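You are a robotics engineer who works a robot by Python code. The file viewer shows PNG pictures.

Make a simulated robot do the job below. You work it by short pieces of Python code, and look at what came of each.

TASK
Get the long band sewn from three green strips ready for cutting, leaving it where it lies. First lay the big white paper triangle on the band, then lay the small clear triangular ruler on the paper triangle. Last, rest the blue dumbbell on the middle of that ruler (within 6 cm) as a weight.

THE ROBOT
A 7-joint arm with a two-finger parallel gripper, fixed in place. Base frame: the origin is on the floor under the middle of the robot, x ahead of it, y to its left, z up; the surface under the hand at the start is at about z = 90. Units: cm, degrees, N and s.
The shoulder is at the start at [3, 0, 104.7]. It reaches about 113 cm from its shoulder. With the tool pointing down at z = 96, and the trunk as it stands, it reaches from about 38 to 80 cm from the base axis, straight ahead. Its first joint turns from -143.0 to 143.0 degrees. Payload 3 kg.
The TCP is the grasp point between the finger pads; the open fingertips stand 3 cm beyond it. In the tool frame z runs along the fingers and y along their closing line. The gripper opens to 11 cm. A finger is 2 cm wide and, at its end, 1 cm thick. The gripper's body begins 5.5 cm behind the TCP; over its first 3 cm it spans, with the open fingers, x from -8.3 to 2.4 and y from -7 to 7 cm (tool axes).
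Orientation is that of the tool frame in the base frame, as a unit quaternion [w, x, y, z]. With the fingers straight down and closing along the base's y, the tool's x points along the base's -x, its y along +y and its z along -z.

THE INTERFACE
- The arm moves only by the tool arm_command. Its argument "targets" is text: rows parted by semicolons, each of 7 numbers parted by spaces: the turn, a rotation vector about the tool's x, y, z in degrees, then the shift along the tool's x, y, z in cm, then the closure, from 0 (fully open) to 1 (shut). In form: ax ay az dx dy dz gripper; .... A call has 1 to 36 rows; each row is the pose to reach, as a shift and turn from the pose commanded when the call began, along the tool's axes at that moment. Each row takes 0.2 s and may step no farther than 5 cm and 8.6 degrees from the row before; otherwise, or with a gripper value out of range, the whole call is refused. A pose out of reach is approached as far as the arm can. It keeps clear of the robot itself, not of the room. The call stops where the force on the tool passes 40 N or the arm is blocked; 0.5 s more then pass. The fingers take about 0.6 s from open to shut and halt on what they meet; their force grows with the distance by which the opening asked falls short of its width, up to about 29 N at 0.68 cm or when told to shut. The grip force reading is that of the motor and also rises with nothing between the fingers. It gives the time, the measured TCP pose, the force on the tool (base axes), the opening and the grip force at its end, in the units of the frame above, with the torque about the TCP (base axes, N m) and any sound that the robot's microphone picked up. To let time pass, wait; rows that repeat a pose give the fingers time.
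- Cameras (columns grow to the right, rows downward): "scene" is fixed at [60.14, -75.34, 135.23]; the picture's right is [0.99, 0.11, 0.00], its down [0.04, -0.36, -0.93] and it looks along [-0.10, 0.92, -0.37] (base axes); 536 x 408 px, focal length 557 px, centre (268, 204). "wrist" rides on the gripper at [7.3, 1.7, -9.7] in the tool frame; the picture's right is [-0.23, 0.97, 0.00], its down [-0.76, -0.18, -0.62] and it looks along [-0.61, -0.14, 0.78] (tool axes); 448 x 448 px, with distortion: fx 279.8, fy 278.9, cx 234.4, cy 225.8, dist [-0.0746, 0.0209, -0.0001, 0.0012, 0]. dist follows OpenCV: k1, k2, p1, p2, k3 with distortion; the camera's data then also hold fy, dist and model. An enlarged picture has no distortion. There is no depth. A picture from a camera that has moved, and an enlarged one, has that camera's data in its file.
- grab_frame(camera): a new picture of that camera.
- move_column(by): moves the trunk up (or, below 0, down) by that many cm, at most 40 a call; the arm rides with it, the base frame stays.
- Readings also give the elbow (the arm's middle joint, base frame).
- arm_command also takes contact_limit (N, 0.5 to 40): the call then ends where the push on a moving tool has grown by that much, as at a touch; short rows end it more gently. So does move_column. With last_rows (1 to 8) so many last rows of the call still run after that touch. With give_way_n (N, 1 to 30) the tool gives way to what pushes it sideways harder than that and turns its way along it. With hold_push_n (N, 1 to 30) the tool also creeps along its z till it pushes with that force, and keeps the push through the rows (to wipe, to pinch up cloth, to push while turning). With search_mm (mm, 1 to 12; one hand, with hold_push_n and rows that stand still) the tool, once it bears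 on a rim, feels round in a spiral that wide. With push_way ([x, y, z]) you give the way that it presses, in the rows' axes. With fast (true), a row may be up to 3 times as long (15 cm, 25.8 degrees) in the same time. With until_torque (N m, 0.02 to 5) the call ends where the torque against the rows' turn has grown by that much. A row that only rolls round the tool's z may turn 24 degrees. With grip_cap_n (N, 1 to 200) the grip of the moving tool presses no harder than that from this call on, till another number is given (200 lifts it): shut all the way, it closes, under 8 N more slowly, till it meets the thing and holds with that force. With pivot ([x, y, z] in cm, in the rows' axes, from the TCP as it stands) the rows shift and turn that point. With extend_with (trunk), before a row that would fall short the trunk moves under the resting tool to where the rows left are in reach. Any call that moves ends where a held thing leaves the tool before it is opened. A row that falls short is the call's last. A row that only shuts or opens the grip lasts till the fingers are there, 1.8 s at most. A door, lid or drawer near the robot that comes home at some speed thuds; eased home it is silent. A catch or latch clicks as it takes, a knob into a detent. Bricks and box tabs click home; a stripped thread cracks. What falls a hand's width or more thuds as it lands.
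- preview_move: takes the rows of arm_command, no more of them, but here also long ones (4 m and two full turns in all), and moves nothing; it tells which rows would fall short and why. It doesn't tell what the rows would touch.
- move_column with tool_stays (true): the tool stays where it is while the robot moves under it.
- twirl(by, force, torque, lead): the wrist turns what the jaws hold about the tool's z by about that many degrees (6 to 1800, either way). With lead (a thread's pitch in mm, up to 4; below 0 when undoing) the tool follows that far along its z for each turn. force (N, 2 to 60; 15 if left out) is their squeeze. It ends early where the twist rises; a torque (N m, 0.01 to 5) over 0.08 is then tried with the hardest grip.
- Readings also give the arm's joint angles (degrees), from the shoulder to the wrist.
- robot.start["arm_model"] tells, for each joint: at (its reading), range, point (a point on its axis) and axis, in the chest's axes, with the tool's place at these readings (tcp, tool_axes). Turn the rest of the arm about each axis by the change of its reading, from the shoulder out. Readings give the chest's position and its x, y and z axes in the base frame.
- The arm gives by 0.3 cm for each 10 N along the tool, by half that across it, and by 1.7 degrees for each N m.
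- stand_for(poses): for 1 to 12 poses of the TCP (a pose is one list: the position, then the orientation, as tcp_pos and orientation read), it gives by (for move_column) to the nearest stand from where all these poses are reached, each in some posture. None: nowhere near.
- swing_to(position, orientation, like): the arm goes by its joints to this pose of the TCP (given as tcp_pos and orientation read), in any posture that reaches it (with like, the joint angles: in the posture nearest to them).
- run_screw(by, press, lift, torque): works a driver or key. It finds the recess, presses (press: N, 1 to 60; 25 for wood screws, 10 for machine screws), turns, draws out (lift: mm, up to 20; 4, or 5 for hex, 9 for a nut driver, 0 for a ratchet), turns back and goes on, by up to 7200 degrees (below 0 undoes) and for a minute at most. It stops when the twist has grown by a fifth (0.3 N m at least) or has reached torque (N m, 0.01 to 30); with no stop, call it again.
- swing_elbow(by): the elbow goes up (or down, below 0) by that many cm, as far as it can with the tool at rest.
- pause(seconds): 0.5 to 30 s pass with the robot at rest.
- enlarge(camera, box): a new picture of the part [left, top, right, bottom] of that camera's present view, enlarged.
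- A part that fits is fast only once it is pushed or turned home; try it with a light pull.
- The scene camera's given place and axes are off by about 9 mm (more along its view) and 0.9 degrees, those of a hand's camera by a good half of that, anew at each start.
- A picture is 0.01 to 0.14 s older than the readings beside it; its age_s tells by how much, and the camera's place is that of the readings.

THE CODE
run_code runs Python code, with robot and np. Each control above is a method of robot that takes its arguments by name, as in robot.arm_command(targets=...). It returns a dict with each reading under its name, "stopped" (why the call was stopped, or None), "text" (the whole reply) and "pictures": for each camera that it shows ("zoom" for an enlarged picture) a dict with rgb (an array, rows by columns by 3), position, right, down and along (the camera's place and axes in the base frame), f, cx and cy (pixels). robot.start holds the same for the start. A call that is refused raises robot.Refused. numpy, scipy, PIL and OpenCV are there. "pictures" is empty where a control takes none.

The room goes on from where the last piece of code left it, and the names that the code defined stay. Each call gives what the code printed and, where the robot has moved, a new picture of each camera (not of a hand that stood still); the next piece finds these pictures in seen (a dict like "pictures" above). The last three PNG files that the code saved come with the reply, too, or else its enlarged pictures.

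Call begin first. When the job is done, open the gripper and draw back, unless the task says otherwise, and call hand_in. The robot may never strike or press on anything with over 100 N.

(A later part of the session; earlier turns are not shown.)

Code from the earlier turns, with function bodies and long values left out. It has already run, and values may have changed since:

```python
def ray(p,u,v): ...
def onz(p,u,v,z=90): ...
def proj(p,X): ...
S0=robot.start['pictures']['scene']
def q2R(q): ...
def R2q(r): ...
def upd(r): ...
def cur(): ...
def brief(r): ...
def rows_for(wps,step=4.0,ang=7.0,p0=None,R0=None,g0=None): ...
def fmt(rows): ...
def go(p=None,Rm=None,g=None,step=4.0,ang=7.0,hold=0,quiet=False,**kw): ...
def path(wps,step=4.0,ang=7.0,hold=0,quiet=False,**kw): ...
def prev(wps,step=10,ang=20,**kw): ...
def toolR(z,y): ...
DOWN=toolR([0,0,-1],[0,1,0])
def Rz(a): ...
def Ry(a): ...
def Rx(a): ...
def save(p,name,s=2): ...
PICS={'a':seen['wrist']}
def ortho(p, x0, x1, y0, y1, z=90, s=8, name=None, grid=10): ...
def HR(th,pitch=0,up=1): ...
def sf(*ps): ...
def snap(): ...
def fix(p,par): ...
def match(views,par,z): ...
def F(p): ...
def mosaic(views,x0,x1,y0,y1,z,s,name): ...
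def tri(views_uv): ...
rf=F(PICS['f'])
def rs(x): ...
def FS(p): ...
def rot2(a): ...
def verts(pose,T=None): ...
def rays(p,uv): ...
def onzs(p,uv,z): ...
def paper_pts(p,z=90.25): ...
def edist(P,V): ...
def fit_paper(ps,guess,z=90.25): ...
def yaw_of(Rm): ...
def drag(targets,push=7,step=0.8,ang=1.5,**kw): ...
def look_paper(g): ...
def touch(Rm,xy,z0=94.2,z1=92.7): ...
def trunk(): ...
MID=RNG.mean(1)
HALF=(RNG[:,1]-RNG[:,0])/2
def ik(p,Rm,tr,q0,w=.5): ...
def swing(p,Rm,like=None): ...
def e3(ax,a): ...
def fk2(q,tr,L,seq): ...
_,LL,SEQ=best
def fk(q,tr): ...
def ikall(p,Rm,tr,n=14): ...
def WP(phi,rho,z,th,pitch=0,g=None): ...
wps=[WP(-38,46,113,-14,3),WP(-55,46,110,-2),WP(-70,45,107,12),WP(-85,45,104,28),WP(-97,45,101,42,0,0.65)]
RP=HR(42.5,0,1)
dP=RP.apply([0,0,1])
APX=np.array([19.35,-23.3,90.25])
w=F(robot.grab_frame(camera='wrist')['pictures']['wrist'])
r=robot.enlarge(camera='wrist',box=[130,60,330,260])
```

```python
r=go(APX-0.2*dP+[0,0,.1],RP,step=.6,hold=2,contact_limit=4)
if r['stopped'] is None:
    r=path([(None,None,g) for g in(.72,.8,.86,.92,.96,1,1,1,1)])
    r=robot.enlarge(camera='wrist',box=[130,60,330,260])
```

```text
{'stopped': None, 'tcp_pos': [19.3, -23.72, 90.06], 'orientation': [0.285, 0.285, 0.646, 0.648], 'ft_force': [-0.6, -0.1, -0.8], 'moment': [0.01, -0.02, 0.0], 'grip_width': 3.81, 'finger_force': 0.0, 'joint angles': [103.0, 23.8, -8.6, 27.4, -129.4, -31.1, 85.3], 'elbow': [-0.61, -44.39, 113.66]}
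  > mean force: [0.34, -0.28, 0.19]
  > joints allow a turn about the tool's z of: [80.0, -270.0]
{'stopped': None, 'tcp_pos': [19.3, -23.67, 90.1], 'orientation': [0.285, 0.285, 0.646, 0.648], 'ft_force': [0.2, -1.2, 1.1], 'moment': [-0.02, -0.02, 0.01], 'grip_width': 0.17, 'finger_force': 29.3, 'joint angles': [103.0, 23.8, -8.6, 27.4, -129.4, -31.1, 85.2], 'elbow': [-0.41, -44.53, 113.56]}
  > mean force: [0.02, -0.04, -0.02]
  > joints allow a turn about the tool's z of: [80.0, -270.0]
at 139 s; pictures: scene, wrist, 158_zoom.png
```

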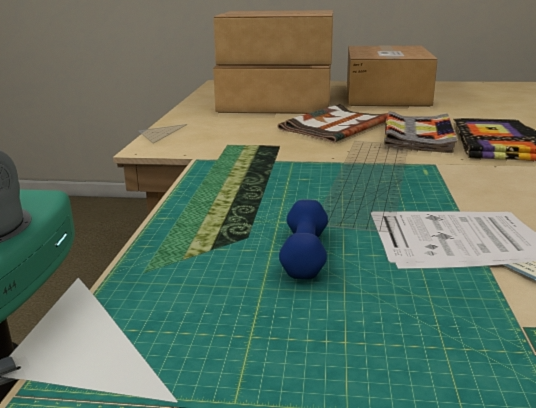

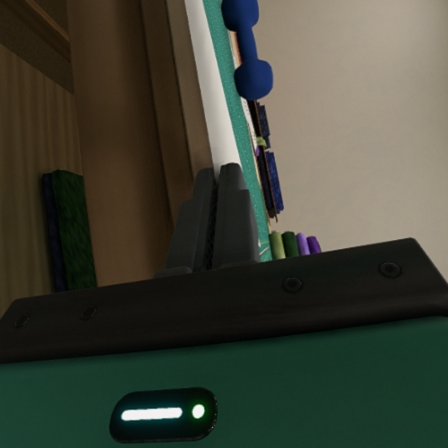

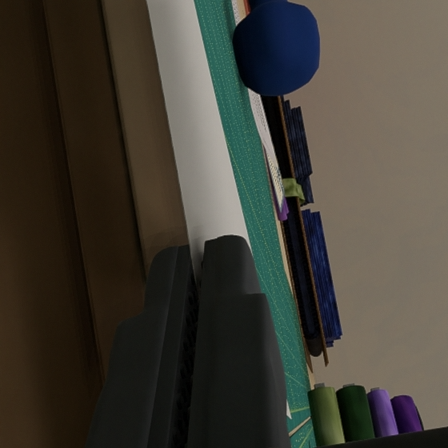

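```python
pg,Rg=cur()
PAP3=np.c_[verts(np.array([27.35,-15.93,132.5])),np.full(3,90.25)]
PAPT=Rg.inv().apply(PAP3-pg);print(PAPT)
r=path([(pg+[0,0,2],None,None)],step=.5,quiet=True)
r=go(pg+[1,-1,9],Rg,step=1.2,hold=2)
p,Rm=cur();V=Rm.apply(PAPT)+p
print(proj(FS(robot.grab_frame(camera='scene')['pictures']['scene']),V))
```

```text
[[-17.72   0.13  16.28]
 [  0.17   0.15   0.36]
 [ 18.38   0.09  16.85]]
{'stopped': None, 'tcp_pos': [20.27, -24.75, 99.12], 'orientation': [0.285, 0.285, 0.646, 0.648], 'ft_force': [-0.5, -0.1, 0.6], 'moment': [0.02, 0.02, 0.02], 'grip_width': 0.17, 'finger_force': 29.2, 'joint angles': [101.0, 19.3, -9.4, 28.9, -127.0, -33.7, 88.3], 'elbow': [1.65, -42.76, 123.13]}
  > mean force: [0.27, -0.37, 0.66]
  > joints allow a turn about the tool's z of: [80.0, -280.0]
[[175.77 342.24]
 [-21.38 317.48]
 [ 71.77 228.54]]
at 143 s; pictures: scene, wrist
```

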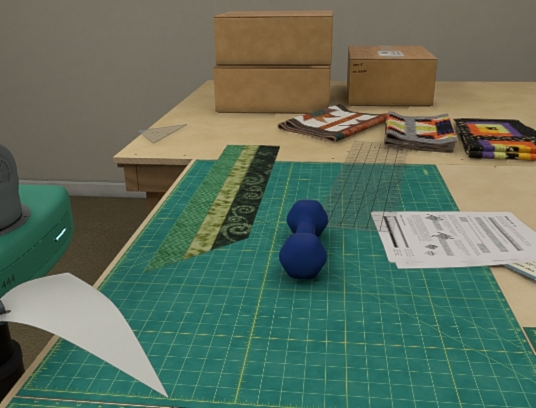

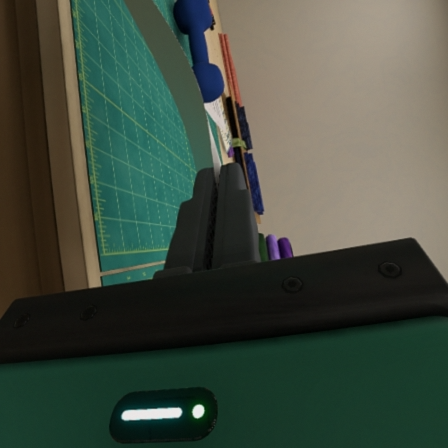

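```python
r=robot.enlarge(camera='scene',box=[0,230,220,408])
wps=[([20.5,-26,105],HR(40,0,1),None),([22,-29,111],HR(32,0,1),None)]
r=prev(wps)
if r['text'].startswith('every'): r=path(wps,step=1.2,ang=2,hold=4)
```

```text
every row is in reach
{'stopped': None, 'tcp_pos': [21.84, -28.92, 111.03], 'orientation': [0.341, 0.342, 0.621, 0.617], 'ft_force': [-0.4, 0.6, -0.4], 'moment': [0.01, 0.0, 0.01], 'grip_width': 0.17, 'finger_force': 29.3, 'joint angles': [98.6, 13.4, 0.2, 30.4, -129.8, -33.7, 103.7], 'elbow': [-2.86, -37.64, 134.35]}
  > mean force: [-0.13, -0.05, 0.15]
  > joints allow a turn about the tool's z of: [70.0, -300.0]
at 146 s; pictures: scene, wrist, 164_zoom.png
```

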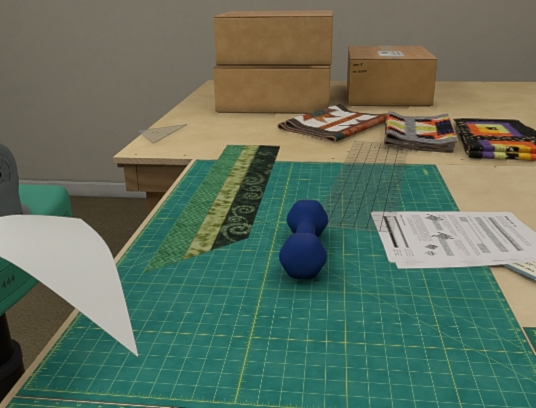

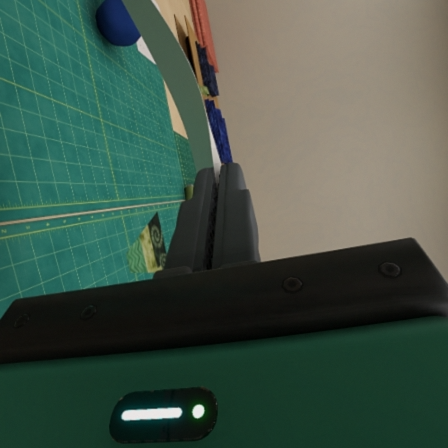

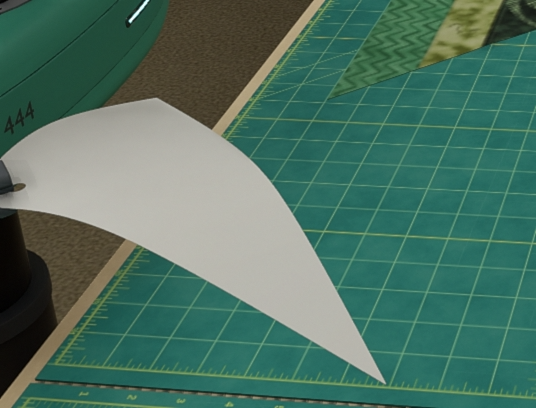

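```python
wps=[WP(-80,46,116,32),WP(-60,47,118,32),WP(-40,47,118,30),WP(-20,47,118,28),WP(0,47,118,25)]
wps2=[WP(20,47,118,20),WP(40,47,117,12),WP(60,47,115,4),WP(80,47,112,0)]
print([w[0] for w in wps+wps2])
r=prev(wps+wps2,step=60,ang=90)
if r['text'].startswith('every'): r=path(wps,step=2.5,ang=4,hold=2)
```

```text
[array([ 28.34, -32.58, 116.  ]), array([ 43.85, -27.99, 118.  ]), array([ 56.79, -18.21, 118.  ]), array([ 65.36,  -4.81, 118.  ]), array([ 68.75,  10.14, 118.  ]), array([ 66.72,  24.28, 118.  ]), array([ 59.48,  35.2 , 117.  ]), array([ 47.44,  42.38, 115.  ]), array([ 32.16,  46.29, 112.  ])]
every row is in reach
{'stopped': None, 'tcp_pos': [68.67, 10.1, 118.13], 'orientation': [0.383, 0.382, 0.594, 0.596], 'ft_force': [0.5, -0.4, 0.1], 'moment': [0.0, -0.01, -0.01], 'grip_width': 0.17, 'finger_force': 29.5, 'joint angles': [-3.3, 9.9, 22.8, 32.6, -45.7, -18.4, 70.8], 'elbow': [34.8, -11.74, 134.88]}
  > mean force: [0.21, 0.04, 0.02]
  > joints allow a turn about the tool's z of: [110.0, -320.0]
at 154 s; pictures: scene, wrist
```

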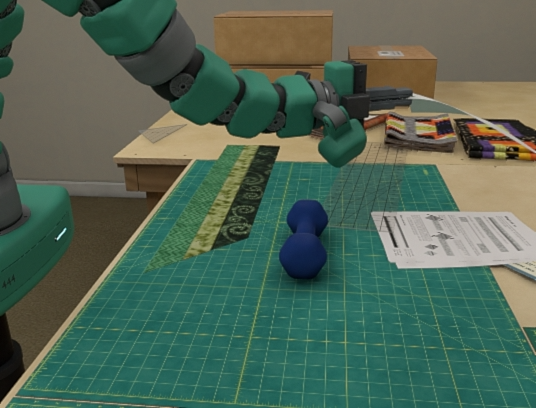

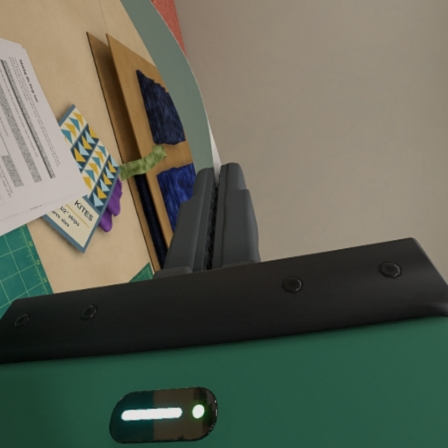

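```python
wps2=[WP(20,47,118,20),WP(40,47,117,12),WP(60,47,115,4),([31,42,111],HR(0,0,1),None)]
r=prev(wps2,step=60,ang=90)
if r['text'].startswith('every'): r=path(wps2,step=2.2,ang=4,hold=4)
r=robot.enlarge(camera='scene',box=[60,80,340,293])
```

```text
every row is in reach
{'stopped': None, 'tcp_pos': [31.03, 41.64, 111.29], 'orientation': [0.499, 0.499, 0.501, 0.501], 'ft_force': [1.2, 0.6, -0.4], 'moment': [0.01, 0.02, 0.02], 'grip_width': 0.17, 'finger_force': 29.0, 'joint angles': [-96.5, 11.5, 16.4, 32.9, 70.7, -37.7, 73.7], 'elbow': [9.27, 34.87, 134.36]}
  > mean force: [-0.01, 0.09, -0.13]
  > joints allow a turn about the tool's z of: [100.0, -250.0]
at 161 s; pictures: scene, wrist, 173_zoom.png
```

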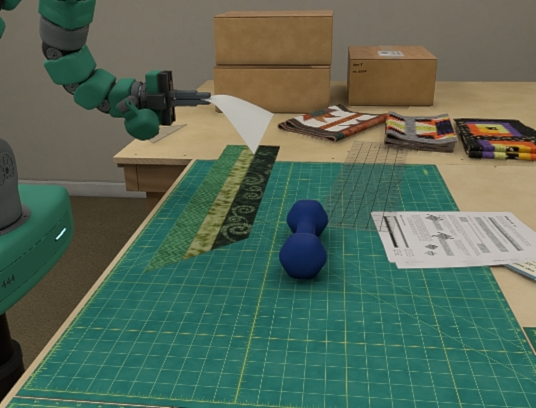

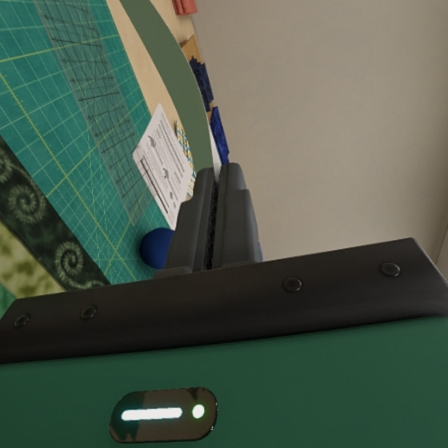

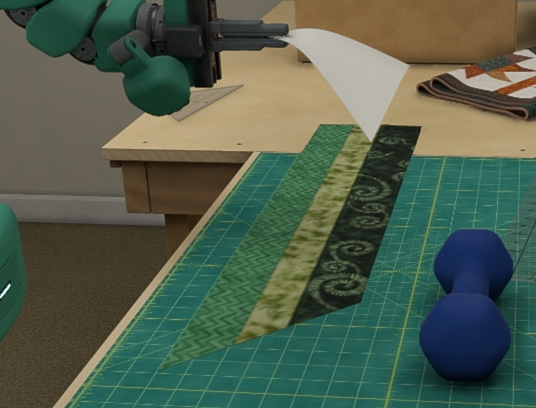

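```python
def ony(p,u,v,y): o,d=ray(p,u,v);return o+d*(y-o[1])/d[1]
r=robot.enlarge(camera='scene',box=[100,50,290,170]);Z=r['pictures']['zoom'];print({k:v for k,v in Z.items() if k!='rgb'},Z['rgb'].shape)
s=FS(seen['scene']);p0=cur()[0]
for n,uv,y in[('railbot',(168,125.5),40),('railtop',(168,71),42),('motorbot',(143,140),35.5),('motorfront',(159.5,125),35.5),('motorback',(125,124),35.5),('tip',(211,97),41.6),('T1',(254.5,153),24.2),('T2',(273,113.5),59.5)]:
    print(n,ony(s,*uv,y)-p0)
```

```text
{'position': array([ 60.14, -75.34, 135.23]), 'right': array([0.99, 0.11, 0.  ]), 'down': array([ 0.04, -0.36, -0.93]), 'along': array([-0.1 ,  0.92, -0.37]), 'f': 1572.0, 'cx': 473.9, 'cy': 469.2, 'age_s': 0.037} (408, 536, 3)
railbot [-6.32 -1.64 -5.57]
railtop [-5.94  0.36  5.69]
motorbot [-10.6   -6.14  -7.62]
motorfront [-6.73 -6.14 -4.35]
motorback [-14.14  -6.14  -4.23]
tip [ 3.11 -0.04  0.34]
T1 [ 14.67 -17.44  -6.57]
T2 [14.34 17.86 -7.14]
at 161 s; pictures: 175_zoom.png
```

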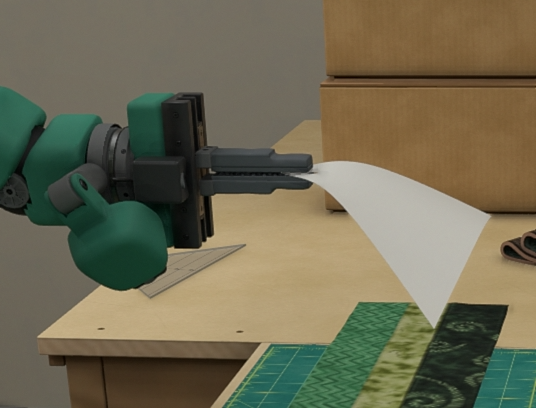

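```python
wps=[([30.6,42,103],HR(0,4,1),None),([30.4,42,98.3],HR(0,5,1),None)]
r=prev(wps+[([28.3,42,92.5],HR(0,16,1),None),([21,42,93.5],HR(0,16,1),None)])
if r['text'].startswith('every'): r=path(wps,step=1,ang=2,hold=3)
r=robot.enlarge(camera='scene',box=[110,130,320,290])
```

```text
every row is in reach
{'stopped': None, 'tcp_pos': [30.45, 42.12, 98.26], 'orientation': [0.479, 0.522, 0.52, 0.477], 'ft_force': [0.3, -0.4, 0.0], 'moment': [-0.01, -0.05, -0.01], 'grip_width': 0.17, 'finger_force': 28.6, 'joint angles': [-95.9, 18.1, 8.8, 31.0, 81.5, -31.7, 87.9], 'elbow': [4.52, 41.0, 124.19]}
  > mean force: [-0.09, -0.02, -0.42]
  > joints allow a turn about the tool's z of: [90.0, -260.0]
at 165 s; pictures: scene, wrist, 178_zoom.png
```

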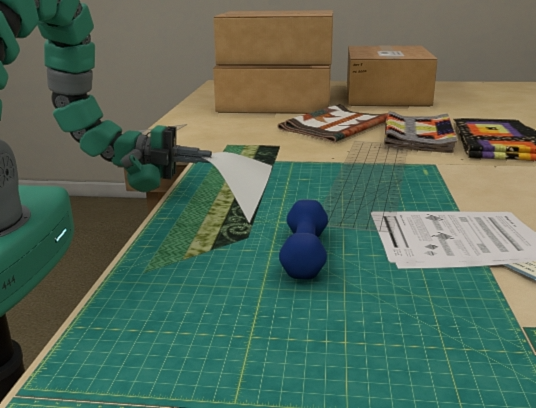

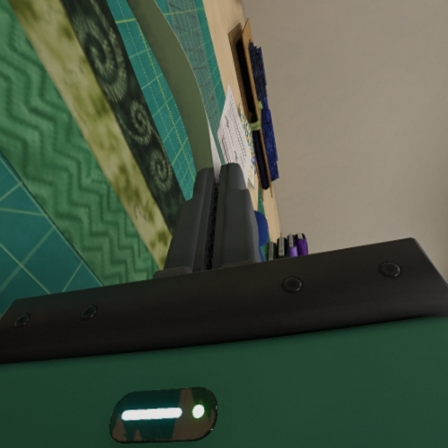

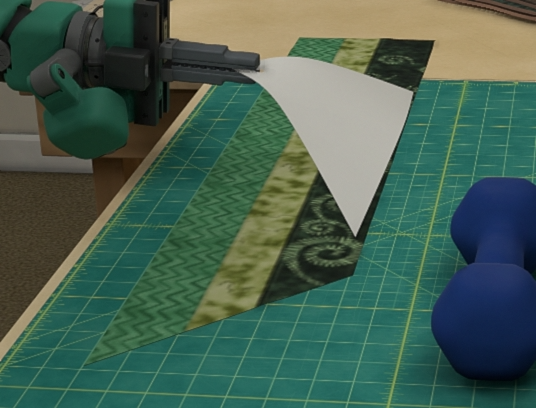

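```python
wps=[([28.9,42.1,96],HR(0,11,1),None),([28.3,42.1,92.8],HR(0,15,1),None)]
r=path(wps,step=.4,ang=1,hold=3,contact_limit=4)
r=robot.enlarge(camera='scene',box=[110,130,320,290])
```

```text
{'stopped': None, 'tcp_pos': [28.35, 42.39, 92.84], 'orientation': [0.427, 0.56, 0.563, 0.432], 'ft_force': [0.1, 0.6, 0.4], 'moment': [-0.02, -0.02, 0.01], 'grip_width': 0.17, 'finger_force': 29.0, 'joint angles': [-97.3, 19.2, 9.5, 30.5, 80.8, -28.3, 89.7], 'elbow': [4.24, 41.91, 123.01]}
  > mean force: [-0.09, -0.12, -0.07]
  > joints allow a turn about the tool's z of: [100.0, -260.0]
at 169 s; pictures: scene, wrist, 181_zoom.png
```

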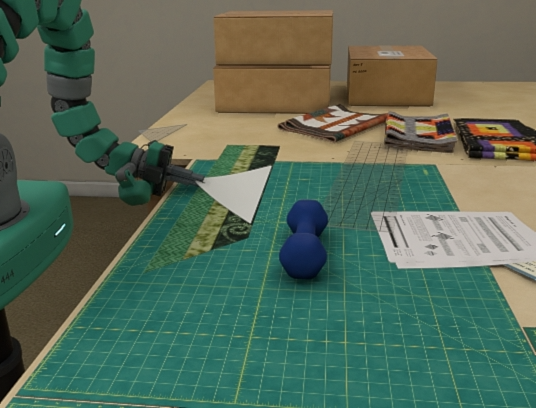

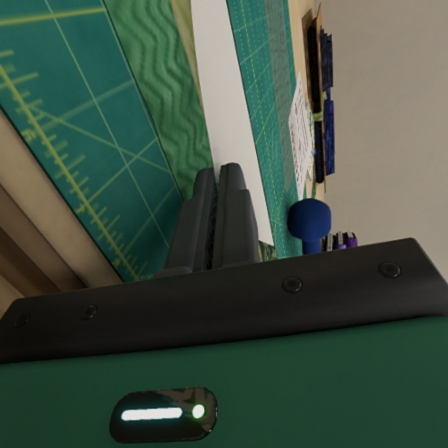

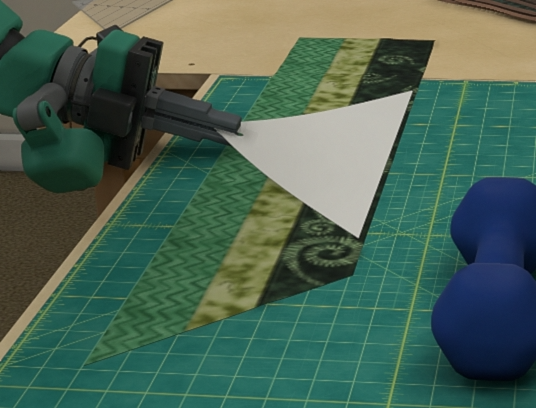

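```python
p,Rm=cur()
r=path([(p+[0,0,.1],None,.91)],hold=4)
p,_=cur()
r=go(p+[-6,0,.1],Rm,step=.4,hold=2,contact_limit=4)
r=robot.enlarge(camera='scene',box=[110,130,320,290])
pp=fit_paper([FS(robot.grab_frame(camera='scene')['pictures']['scene'])],[39.2,42,90],z=90.35)
```

```text
{'stopped': None, 'tcp_pos': [28.28, 42.32, 93.04], 'orientation': [0.427, 0.56, 0.563, 0.432], 'ft_force': [-0.3, -0.1, -0.4], 'moment': [0.03, 0.01, 0.02], 'grip_width': 0.93, 'finger_force': 0.1, 'joint angles': [-97.2, 19.1, 9.5, 30.6, 80.7, -28.3, 89.7], 'elbow': [4.21, 41.98, 123.66]}
  > mean force: [0.1, -0.25, 0.07]
  > joints allow a turn about the tool's z of: [90.0, -260.0]
{'stopped': None, 'tcp_pos': [22.3, 42.04, 93.09], 'orientation': [0.427, 0.56, 0.563, 0.432], 'ft_force': [0.7, -0.6, -0.2], 'moment': [0.0, 0.01, -0.01], 'grip_width': 0.93, 'finger_force': 0.1, 'joint angles': [-106.7, 19.0, 12.0, 30.2, 85.9, -29.2, 89.5], 'elbow': [-0.81, 41.55, 123.59]}
  > mean force: [-0.05, 0.04, -0.27]
  > joints allow a turn about the tool's z of: [90.0, -260.0]
paper [39.   42.77 90.98] n 197 res 0.11 verts [44.41 24.86 28.2  42.48 44.39 60.96]
at 174 s; pictures: scene, wrist, 185_zoom.png
```

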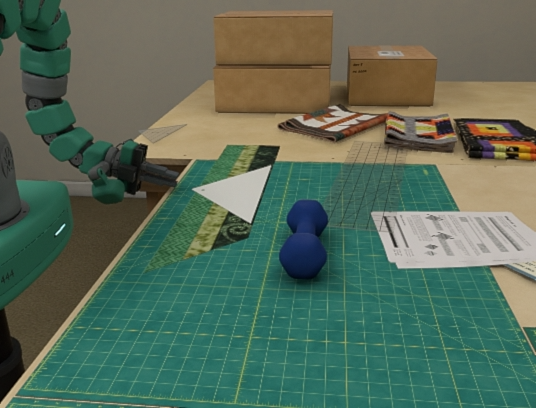

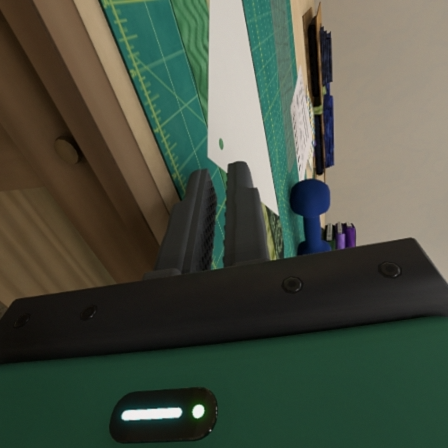

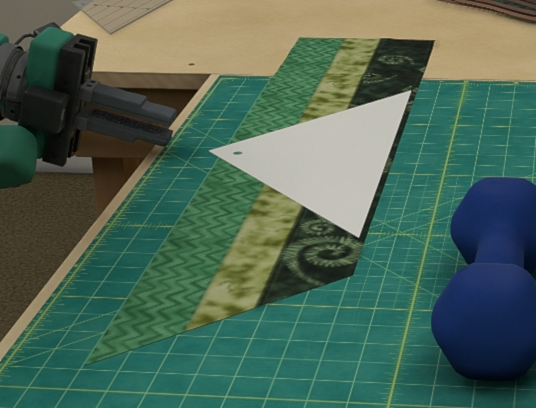

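```python
for uv in[(311,185),(239.5,118),(243,237),(283,20),(302,240)]: print(onz(rf,*uv,90.3),onz(rf,*uv,90.0))
for uvw,uvs in[((311,185),(138.3,131.3)),((239.5,118),(153.3,143.3)),((243,237),(187,124.8))]: print(tri([(rf,uvw),(FS(S0),uvs)]))
for tr in(-15,-25,-35):
  for th in (35,40,45):
    Rm=HR(th,0,1);print(tr,th);ikall(np.array([.9,92.6,90.2])-3*Rm.apply([0,0,1]),Rm,tr,n=6)
print('second')
for tr in(-25,-35):
  for th in (10,20):
    Rm=HR(th,0,1);print(tr,th);ikall(np.array([-3,80,90.2]),Rm,tr,n=6)
```

```text
[-1.58 92.97 90.3 ] [-1.64 93.2  90.  ]
[ 7.61 79.24 90.3 ] [ 7.63 79.36 90.  ]
[ 11.81 102.38  90.3 ] [ 11.86 102.69  90.  ]
[ 0.5  69.18 90.3 ] [ 0.46 69.22 90.  ]
[  0.64 106.07  90.3 ] [  0.6 106.4  90. ]
[-1.57 92.98 90.29]
[ 7.65 79.23 90.37]
[ 11.86 102.51  90.21]
-15 35
-15 40
-15 45
-25 35
-25 40
-25 45
    [-101.   31.   -5.    1.   85.  -22.   10.] elbow [-8. 37. 95.] fore [-15.  56.  93.] use 0.82
    [-104.   31.   -3.    1.  -95.   22. -170.] elbow [-8. 37. 96.] fore [-15.  56.  93.] use 0.99
    [-105.   36.   -2.   -6.  -88.   22.  172.] elbow [-9. 37. 88.] fore [-16.  56.  88.] use 1.00
-35 35
-35 40
-35 45
    [-102.   30.   -5.   -0.   91.  -22.   -3.] elbow [-8. 37. 89.] fore [-15.  56.  90.] use 0.76
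    [-101.   32.   -5.   -4.  -86.   22.  168.] elbow [-8. 37. 85.] fore [-15.  56.  87.] use 0.98
second
-25 10
-25 20
-35 10
-35 20
at 174 s; pictures: none, as the robot has not moved
```

```python
def TR(th,pitch): return Rz(th)*Ry(-(90-pitch))*DOWN
for tr in(-5,-15):
  for pitch in (50,58,65):
    Rm=TR(70,pitch);print(tr,pitch);ikall(np.array([5.5,91.5,90.5])-3*Rm.apply([0,0,1]),Rm,tr,n=4)
print('end');Rm=TR(120,58);ikall(np.array([7,82,90.5])-3*Rm.apply([0,0,1]),Rm,-5,n=4)
for tr in(-5,-15):
    print('pinch',tr);ikall([-2.6,76.6,90.2],HR(40,0,1),tr,n=8)
```

```text
-5 50
    [-85.  29.  -5.   3. -23.  15.  38.] elbow [  3.  38. 119.] fore [  0.  59. 116.] use 0.74
    [ -79.   30.  -10.    2.  156.  -16. -141.] elbow [  4.  38. 118.] fore [  1.  59. 116.] use 0.95
-5 58
-5 65
-15 50
    [-84.  27.  -6.   2. -19.  18.  33.] elbow [  3.  37. 113.] fore [  1.  58. 114.] use 0.67
    [ -78.   28.  -10.    1.  161.  -20. -146.] elbow [  4.  37. 111.] fore [  1.  58. 113.] use 0.98
-15 58
-15 65
end
    [-63.  24. -13.   9.  34.  15. -51.] elbow [ 12.  34. 126.] fore [ 14.  54. 122.] use 0.59
    [-84.  24.   3.  11.  28.  15. -59.] elbow [  9.  35. 127.] fore [ 12.  55. 122.] use 0.60
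pinch -5
    [-99.  31. -12.  12.  84. -29.  51.] elbow [-10.  36. 116.] fore [-19.  49. 103.] use 0.79
    [-101.   30.  -11.   12.  -96.   28. -129.] elbow [-10.  36. 116.] fore [-19.  49. 103.] use 0.78
pinch -15
    [-95.  26. -16.  14.  92. -28.  47.] elbow [-10.  34. 113.] fore [-19.  48. 102.] use 0.71
    [ -96.   26.  -15.   15.  -89.   28. -133.] elbow [-10.  34. 113.] fore [-19.  48. 102.] use 0.77
at 174 s; pictures: none, as the robot has not moved
```

```python
r=go([21,42,104],HR(0,15,1),step=2,quiet=True)
wps=[([24,58,112],HR(40,20,1),None),([12,76,114],HR(80,20,1),.55)]
wps2=[([11,76,113],TR(80,50),None),([9,74,108],TR(80,88),None)]
r=prev(wps+wps2,step=60,ang=100)
if r['text'].startswith('every'):
    r=path(wps);r=path(wps2,hold=3)
    PICS['g']=snap();ortho(F(PICS['g']),-10,25,70,110,z=90.3,s=20,name='o1.png',grid=5)
```

```text
every row is in reach
{'stopped': None, 'tcp_pos': [12.02, 76.16, 113.75], 'orientation': [0.055, 0.074, 0.816, 0.571], 'ft_force': [-0.5, -1.0, -0.1], 'moment': [0.01, 0.03, 0.01], 'grip_width': 4.93, 'finger_force': 0.1, 'joint angles': [-84.4, 13.0, -1.2, 25.7, 10.4, -10.7, 84.8], 'elbow': [5.75, 38.5, 139.66]}
  > joints allow a turn about the tool's z of: [150.0, -320.0]
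{'stopped': None, 'tcp_pos': [9.21, 73.85, 107.95], 'orientation': [0.013, -0.645, 0.764, 0.011], 'ft_force': [0.2, 0.4, -0.9], 'moment': [0.03, -0.01, -0.02], 'grip_width': 4.93, 'finger_force': 0.1, 'joint angles': [-104.8, 25.7, 12.6, -2.0, -5.7, 35.9, -2.1], 'elbow': [4.08, 49.77, 130.93]}
  > mean force: [-0.62, -0.06, 0.24]
  > joints allow a turn about the tool's z of: [170.0, -180.0]
at 183 s; pictures: scene, wrist, o1.png
```

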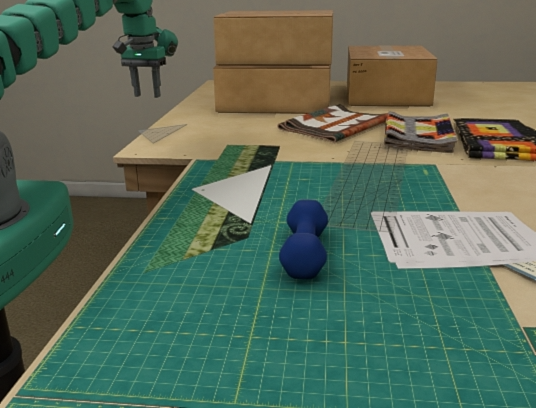

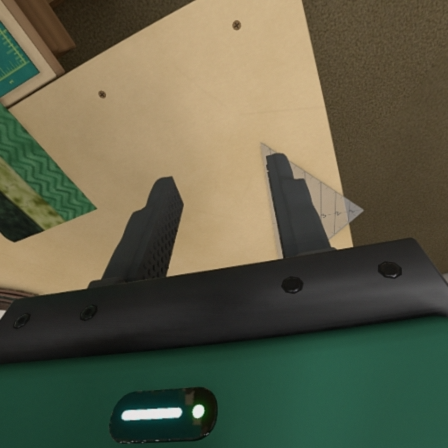

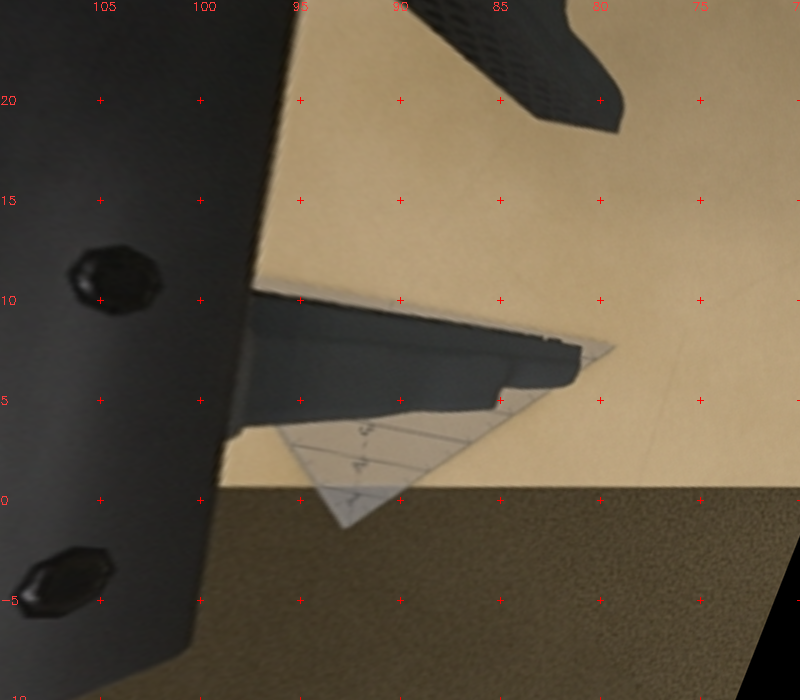

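```python
CT=np.array([.85,0,2.9])
def tcp_for(c,Rm): return np.array(c,float)-Rm.apply(CT)
r=go([8,76,106],TR(76,70),quiet=True)
r=upd(robot.move_column(by=-7,tool_stays=True));print(trunk())
RD=TR(70,46)
wps=[(tcp_for([5.6,90.8,96],RD),RD,None),(tcp_for([5.6,90.8,91.8],RD),RD,None)]
r=prev(wps+[(tcp_for([5.6,90.8,89.8],RD),RD,None),(tcp_for([7,84,90.3],TR(90,46)),TR(90,46),None),(tcp_for([8,80,90.3],TR(122,46)),TR(122,46),None)],step=30,ang=60)
if r['text'].startswith('every'):
    r=path(wps,step=1.5,ang=4,hold=2)
    p,Rm=cur();print('contact pt',p+Rm.apply(CT))
    r=robot.enlarge(camera='scene',box=[100,70,230,169])
```

```text
-10.829999999999998
every row is in reach
{'stopped': None, 'tcp_pos': [5.11, 89.28, 94.31], 'orientation': [0.307, -0.531, 0.76, 0.215], 'ft_force': [0.2, -0.2, 0.3], 'moment': [0.03, 0.0, 0.01], 'grip_width': 4.93, 'finger_force': 0.1, 'joint angles': [-117.9, 28.5, 16.8, 1.2, -16.3, 15.5, 20.3], 'elbow': [-3.39, 50.17, 114.3]}
  > mean force: [0.12, 0.13, -0.5]
  > joints allow a turn about the tool's z of: [150.0, -210.0]
contact pt [ 5.59 90.6  91.63]
at 189 s; pictures: scene, wrist, 198_zoom.png
```

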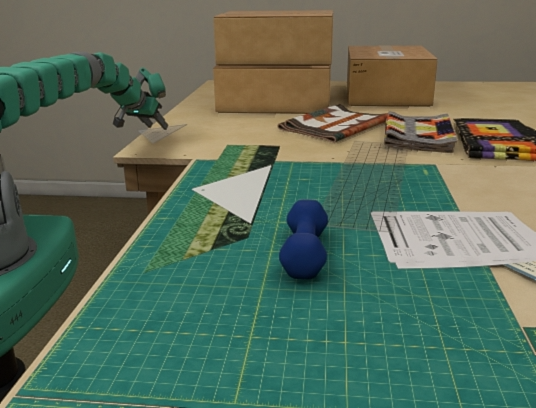

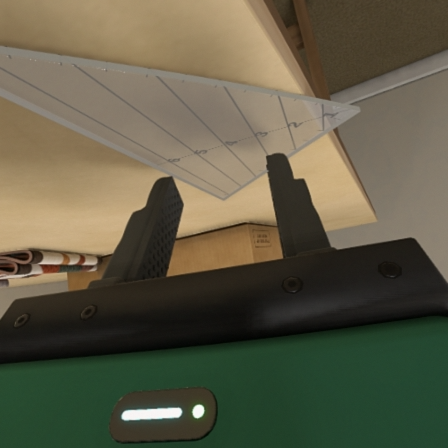

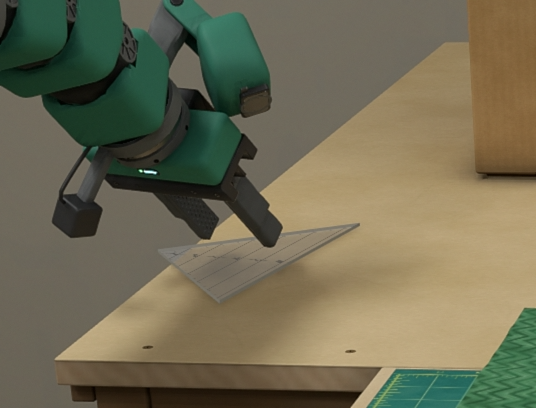

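```python
p,_=cur()
r=go(p+[-.1,0,-2],RD,step=.1,contact_limit=3);p,Rm=cur();print('contact',p+Rm.apply(CT))
PW=[float(v) for v in RD.inv().apply([0,0,-1])]
r=go(p,RD,hold=4,hold_push_n=6,push_way=PW)
Wb=F(robot.grab_frame(camera='wrist')['pictures']['wrist']);save(Wb,'before.png',1)
def dragR(c,th,pitch=46,push=6,step=.5,ang=1.5):
    p,Rm=cur();z=(p+Rm.apply(CT))[2];Rn=TR(th,pitch)
    r=go(tcp_for([c[0],c[1],z],Rn),Rn,step=step,ang=ang,hold=2,hold_push_n=push,push_way=PW);p,Rm=cur();print('contact',p+Rm.apply(CT));return r
r=dragR([6.5,86],76)
```

```text
{'stopped': "stopped in row 15: the force on the tool changed by as much as was asked; the commanded pose now lies on the row's line, as far along as the tool got", 'tcp_pos': [5.2, 89.48, 93.0], 'orientation': [0.307, -0.531, 0.76, 0.215], 'ft_force': [0.9, 0.6, 2.3], 'moment': [0.03, -0.03, 0.0], 'grip_width': 4.92, 'finger_force': 0.0, 'joint angles': [-118.9, 29.4, 17.4, 0.6, -14.5, 15.5, 19.6], 'elbow': [-3.56, 50.63, 113.15]}
  > joints allow a turn about the tool's z of: [150.0, -210.0]
  > stopped in row 15: the force on the tool changed by as much as was asked; the commanded pose now lies on the row's line, as far along as the tool got
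contact [ 5.68 90.8  90.32]
{'stopped': None, 'tcp_pos': [5.2, 89.47, 92.98], 'orientation': [0.309, -0.531, 0.759, 0.218], 'ft_force': [-0.4, 0.3, 6.3], 'moment': [0.08, -0.05, 0.0], 'grip_width': 4.92, 'finger_force': 0.2, 'joint angles': [-119.0, 29.4, 17.6, 0.7, -14.6, 15.4, 19.6], 'elbow': [-3.48, 50.25, 113.28]}
  > mean force: [0.16, 0.14, 5.73]
  > joints allow a turn about the tool's z of: [150.0, -210.0]
{'stopped': None, 'tcp_pos': [6.2, 84.55, 92.96], 'orientation': [0.295, -0.572, 0.731, 0.228], 'ft_force': [-1.0, 1.9, 7.6], 'moment': [0.15, 0.08, -0.06], 'grip_width': 4.93, 'finger_force': 0.0, 'joint angles': [-125.7, 23.6, 24.6, 7.7, -25.0, 9.8, 13.5], 'elbow': [-0.94, 46.54, 119.24]}
  > mean force: [-0.43, 0.37, 6.23]
  > joints allow a turn about the tool's z of: [170.0, -210.0]
contact [ 6.55 85.9  90.28]
at 196 s; pictures: scene, wrist, before.png
```

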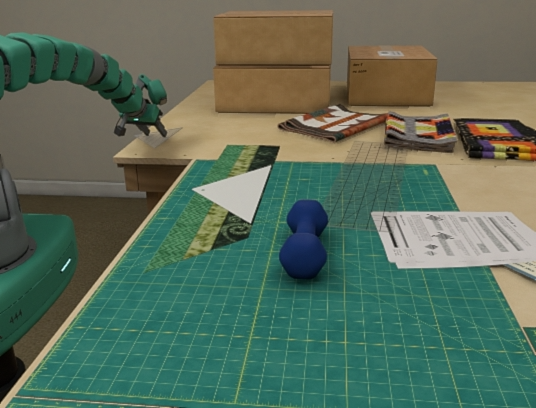

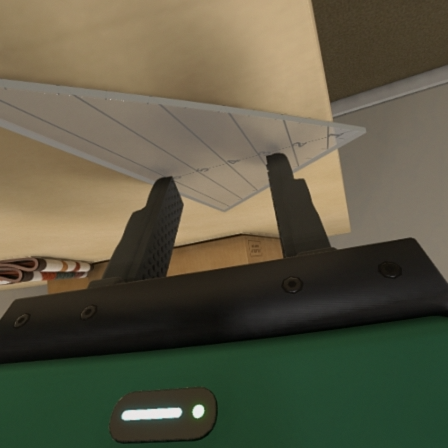

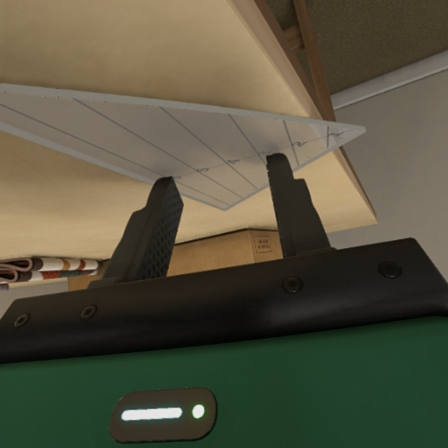

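```python
r=dragR([8,82.5],98)
r=dragR([7.5,80],122)
r=robot.enlarge(camera='scene',box=[100,90,230,189])
```

```text
{'stopped': None, 'tcp_pos': [8.03, 81.08, 93.15], 'orientation': [-0.245, 0.7, -0.607, -0.284], 'ft_force': [0.3, 1.0, 6.0], 'moment': [0.11, -0.05, -0.05], 'grip_width': 4.93, 'finger_force': 0.0, 'joint angles': [-110.4, 19.8, 22.1, 13.8, 8.2, 6.7, -41.7], 'elbow': [8.8, 44.82, 122.94]}
  > mean force: [0.16, 1.26, 6.15]
  > joints allow a turn about the tool's z of: [220.0, -130.0]
contact [ 7.83 82.47 90.48]
{'stopped': None, 'tcp_pos': [8.28, 78.85, 93.17], 'orientation': [-0.181, 0.81, -0.451, -0.327], 'ft_force': [-0.1, -0.1, 6.6], 'moment': [0.1, 0.0, -0.05], 'grip_width': 4.92, 'finger_force': 0.0, 'joint angles': [-114.0, 21.4, 27.6, 9.7, 24.1, 16.1, -77.4], 'elbow': [11.63, 44.19, 120.95]}
  > mean force: [-0.98, -0.11, 6.19]
  > joints allow a turn about the tool's z of: [250.0, -90.0]
contact [ 7.54 80.04 90.49]
at 203 s; pictures: scene, wrist, 207_zoom.png
```

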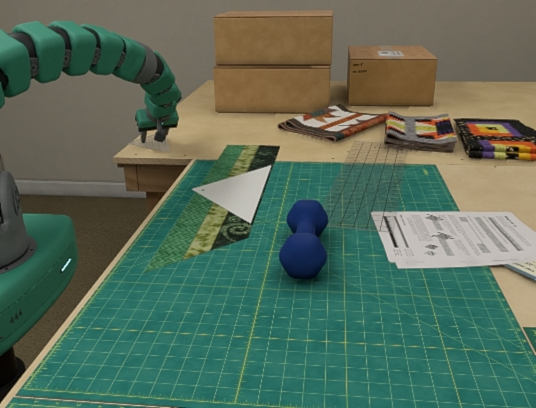

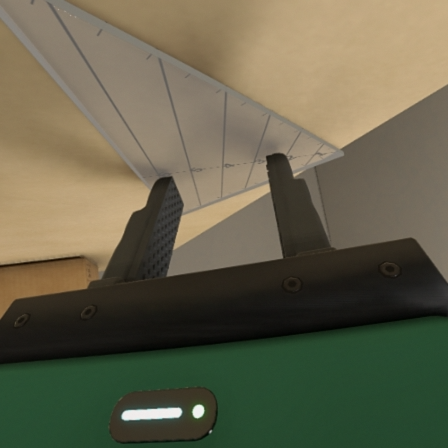

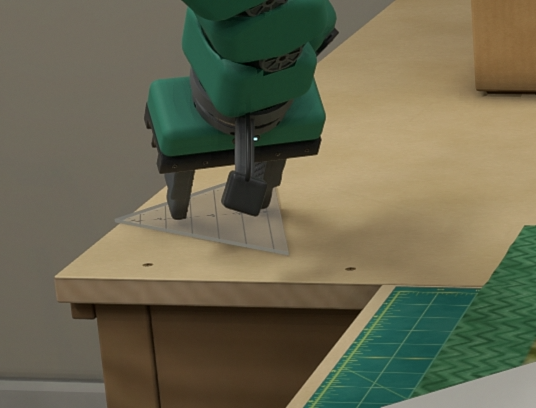

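```python
p,Rm=cur()
go(p+[0,0,3],Rm,step=.6,quiet=True)
r=go([6,72,108],TR(92,90),g=0,hold=3)
PICS['h']=snap();ortho(F(PICS['h']),-10,25,62,102,z=90.3,s=20,name='o1.png',grid=5)
```

```text
{'stopped': None, 'tcp_pos': [6.11, 71.95, 108.11], 'orientation': [-0.003, 0.719, -0.695, 0.0], 'ft_force': [0.0, -0.5, 0.5], 'moment': [0.0, -0.04, 0.0], 'grip_width': 11.01, 'finger_force': 0.1, 'joint angles': [-100.0, 24.1, 7.6, -2.5, -5.4, 39.0, -9.1], 'elbow': [3.08, 48.15, 128.7]}
  > mean force: [-0.18, -0.81, 1.04]
  > joints allow a turn about the tool's z of: [180.0, -170.0]
at 207 s; pictures: scene, wrist, o1.png
```

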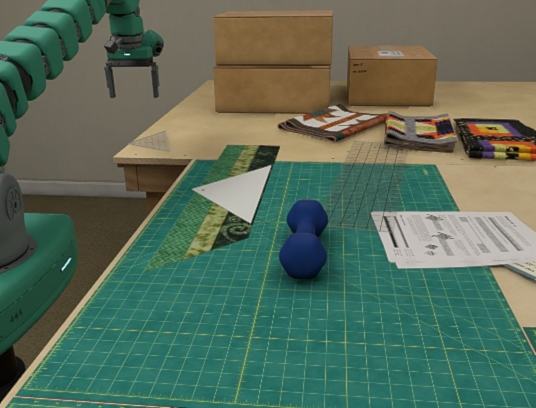

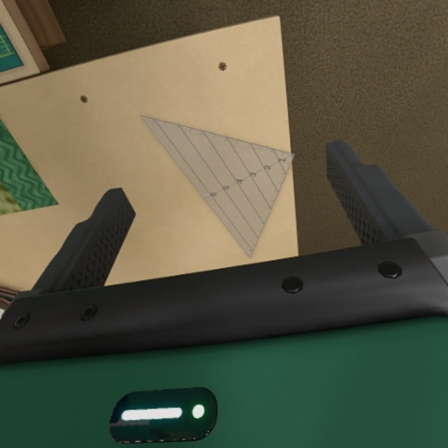

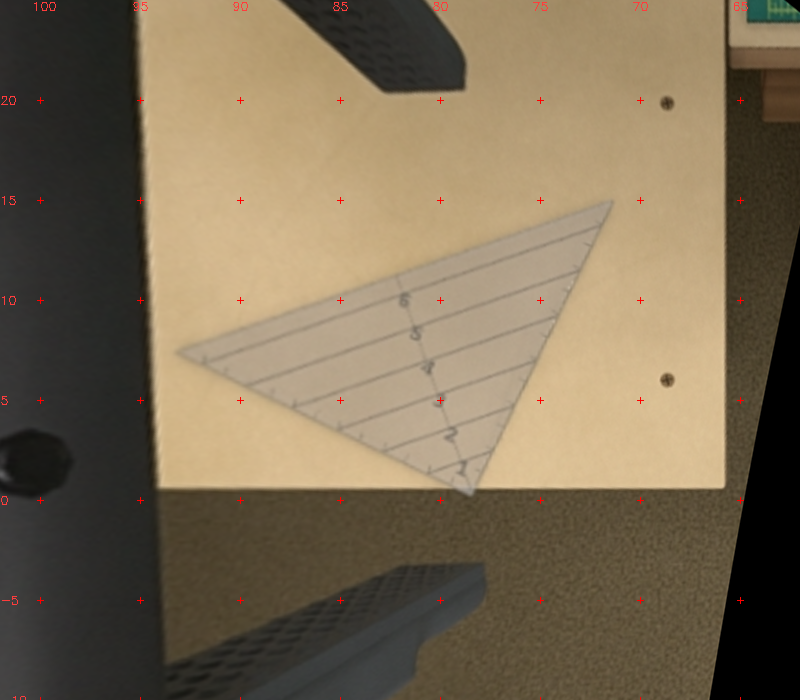

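```python
RD=TR(72,46)
r=path([(tcp_for([8.6,79.6,97],RD),RD,.55),(tcp_for([8.6,79.6,91.6],RD),RD,None)],step=1.5,ang=4,hold=2)
p,_=cur()
r=go(tcp_for([8.6,79.6,89.7],RD),RD,step=.1,contact_limit=3,quiet=True);p,Rm=cur();print('contact',p+Rm.apply(CT),r['stopped'])
r=go(p,RD,hold=4,hold_push_n=7,push_way=PW,quiet=True)
r=dragR([5.0,76.6],87,push=7,step=.3,ang=1)
p,Rm=cur()
go(p+[0,0,3],Rm,step=.5,quiet=True)
r=go([5,68,108],TR(92,90),g=0,hold=3)
PICS['i']=snap();ortho(F(PICS['i']),-10,25,62,102,z=90.3,s=20,name='o1.png',grid=5)
```

```text
{'stopped': None, 'tcp_pos': [8.06, 78.07, 93.81], 'orientation': [0.302, -0.545, 0.751, 0.22], 'ft_force': [-0.4, -0.2, 0.3], 'moment': [0.01, 0.0, -0.01], 'grip_width': 4.94, 'finger_force': 0.0, 'joint angles': [-76.9, 17.9, -12.8, 18.4, -30.0, 4.3, 58.3], 'elbow': [1.24, 44.26, 126.38]}
  > mean force: [-0.27, -0.03, 0.2]
  > joints allow a turn about the tool's z of: [130.0, -240.0]
contact [ 8.57 79.6  90.4 ] stopped in row 13: the force on the tool changed by as much as was asked; the commanded pose now lies on the row's line, as far along as the tool got
{'stopped': None, 'tcp_pos': [4.94, 75.26, 92.98], 'orientation': [0.273, -0.635, 0.675, 0.257], 'ft_force': [2.4, 1.4, 7.0], 'moment': [0.11, -0.04, 0.0], 'grip_width': 4.95, 'finger_force': 0.3, 'joint angles': [-82.9, 16.6, -6.8, 22.0, -36.7, -0.9, 47.5], 'elbow': [2.07, 42.81, 127.77]}
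  > mean force: [1.44, 1.58, 7.49]
  > joints allow a turn about the tool's z of: [310.0, -330.0]
contact [ 5.02 76.66 90.3 ]
{'stopped': None, 'tcp_pos': [5.12, 68.03, 108.0], 'orientation': [0.0, 0.721, -0.693, 0.0], 'ft_force': [0.1, -0.6, 0.4], 'moment': [-0.05, 0.03, 0.01], 'grip_width': 11.0, 'finger_force': 0.0, 'joint angles': [-115.2, 19.5, 16.5, 3.1, -17.0, 34.7, -10.3], 'elbow': [1.59, 44.05, 132.93]}
  > mean force: [0.43, -0.59, 0.44]
  > joints allow a turn about the tool's z of: [190.0, -170.0]
at 223 s; pictures: scene, wrist, o1.png
```

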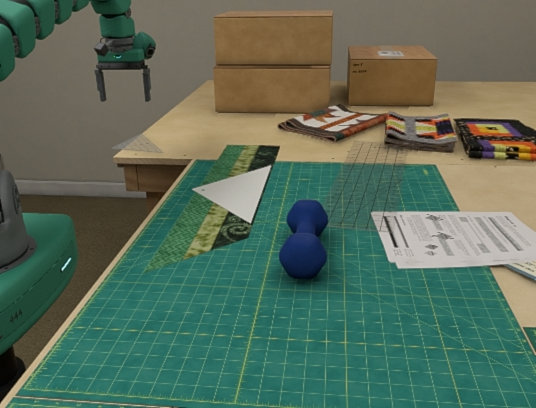

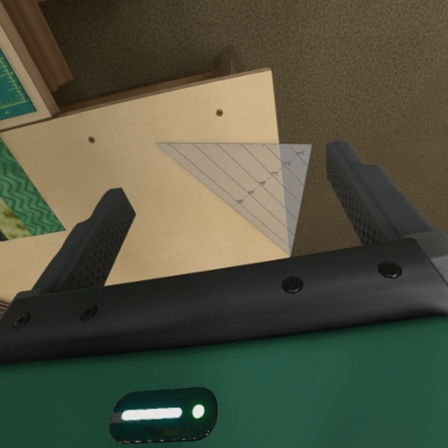

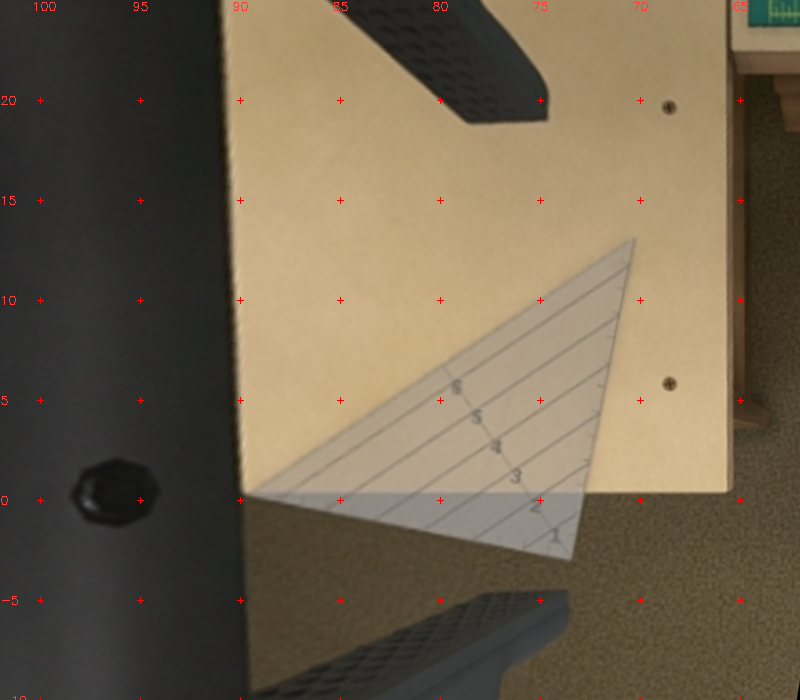

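```python
RR=HR(34,0,1);dR=RR.apply([0,0,1]);APR=np.array([-2.9,73.4,90.17])
w1=[([0,68,110],HR(95,80,1),.65),([-8,78,112],HR(100,40,1),None),([-16,80,110],HR(100,5,1),None)]
w2=[([-13,77,106],HR(65,0,1),None),(APR-7*dR+[0,0,11],RR,None)]
r=prev(w1+w2+[(APR-7*dR,None,None),(APR,None,None)],step=60,ang=100)
if r['text'].startswith('every'):
    r=path(w1,hold=1);r=path(w2,step=2.5,ang=5,hold=2)
    print(fk(r['joint angles'],trunk())[2])
```

```text
every row is in reach
{'stopped': None, 'tcp_pos': [-16.03, 79.93, 110.12], 'orientation': [-0.058, -0.063, 0.735, 0.673], 'ft_force': [-0.2, -0.7, -0.4], 'moment': [-0.02, 0.02, 0.03], 'grip_width': 3.81, 'finger_force': 0.0, 'joint angles': [-82.2, 14.7, -24.7, 21.2, 25.2, -12.4, 105.7], 'elbow': [-11.82, 37.74, 126.29]}
  > joints allow a turn about the tool's z of: [110.0, -280.0]
{'stopped': None, 'tcp_pos': [-8.7, 69.53, 101.24], 'orientation': [0.331, 0.333, 0.626, 0.623], 'ft_force': [-0.2, 0.0, -0.2], 'moment': [0.01, -0.03, -0.03], 'grip_width': 3.81, 'finger_force': 0.0, 'joint angles': [-121.3, 22.2, -2.5, 17.5, 92.7, -29.9, 46.9], 'elbow': [-24.09, 39.69, 118.48]}
  > mean force: [-0.09, -0.08, -0.12]
  > joints allow a turn about the tool's z of: [120.0, -210.0]
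[[  3.02   0.    94.09]
 [  3.02   0.   100.44]
 [  0.63   3.93 111.71]
 [ -0.34   5.52 113.61]
 [ -4.53  12.42 117.11]
 [ -8.06  17.65 119.84]
 [-12.31  23.34 122.89]
 [-16.3   28.82 123.58]
 [-20.06  34.09 122.25]
 [-24.16  39.99 118.24]
 [-26.44  43.39 113.91]
 [-29.47  47.93 108.12]
 [-29.05  51.85 104.93]
 [-24.18  58.99 101.55]
 [-18.94  62.55 101.54]
 [ -8.72  69.47 101.53]]
at 233 s; pictures: scene, wrist
```

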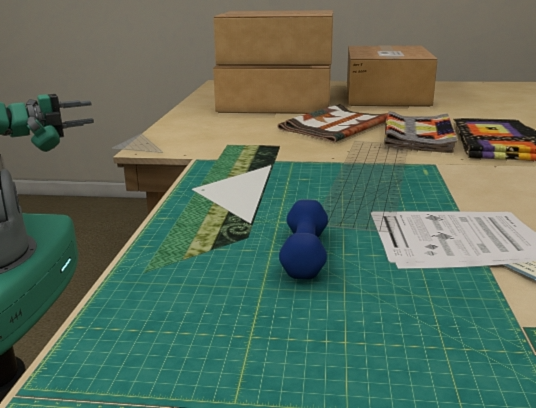

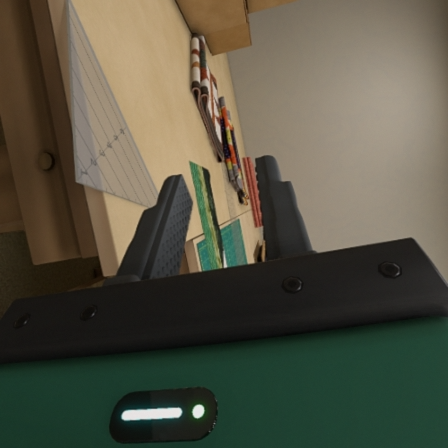

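```python
wa=F(seen['wrist']);print('pred',proj(wa,[-2.95,73.4,90.3]),'knob',onz(wa,45,160,83),onz(wa,45,160,81))
r=go(APR-6*dR,RR,step=1.5,hold=3,contact_limit=6)
wb=F(robot.grab_frame(camera='wrist')['pictures']['wrist']);print('pred',proj(wb,[[-2.95,73.4,90.3],[-2.95,73.4,90.0]]))
r=robot.enlarge(camera='wrist',box=[166,110,278,222])
```

```text
pred [[ 77.79 183.58]] knob [ 2.87 77.54 83.  ] [ 5.2 78.3 81. ]
{'stopped': None, 'tcp_pos': [-7.81, 70.11, 90.18], 'orientation': [0.332, 0.33, 0.623, 0.626], 'ft_force': [-0.5, -0.6, -0.7], 'moment': [0.0, -0.01, 0.0], 'grip_width': 3.81, 'finger_force': 0.1, 'joint angles': [-119.2, 27.0, -3.2, 15.4, 91.6, -30.1, 52.6], 'elbow': [-24.16, 41.89, 108.88]}
  > mean force: [0.46, -0.16, 0.14]
  > joints allow a turn about the tool's z of: [120.0, -220.0]
pred [[226.32 157.87]
 [221.67 158.86]]
at 238 s; pictures: scene, wrist, 227_zoom.png
```

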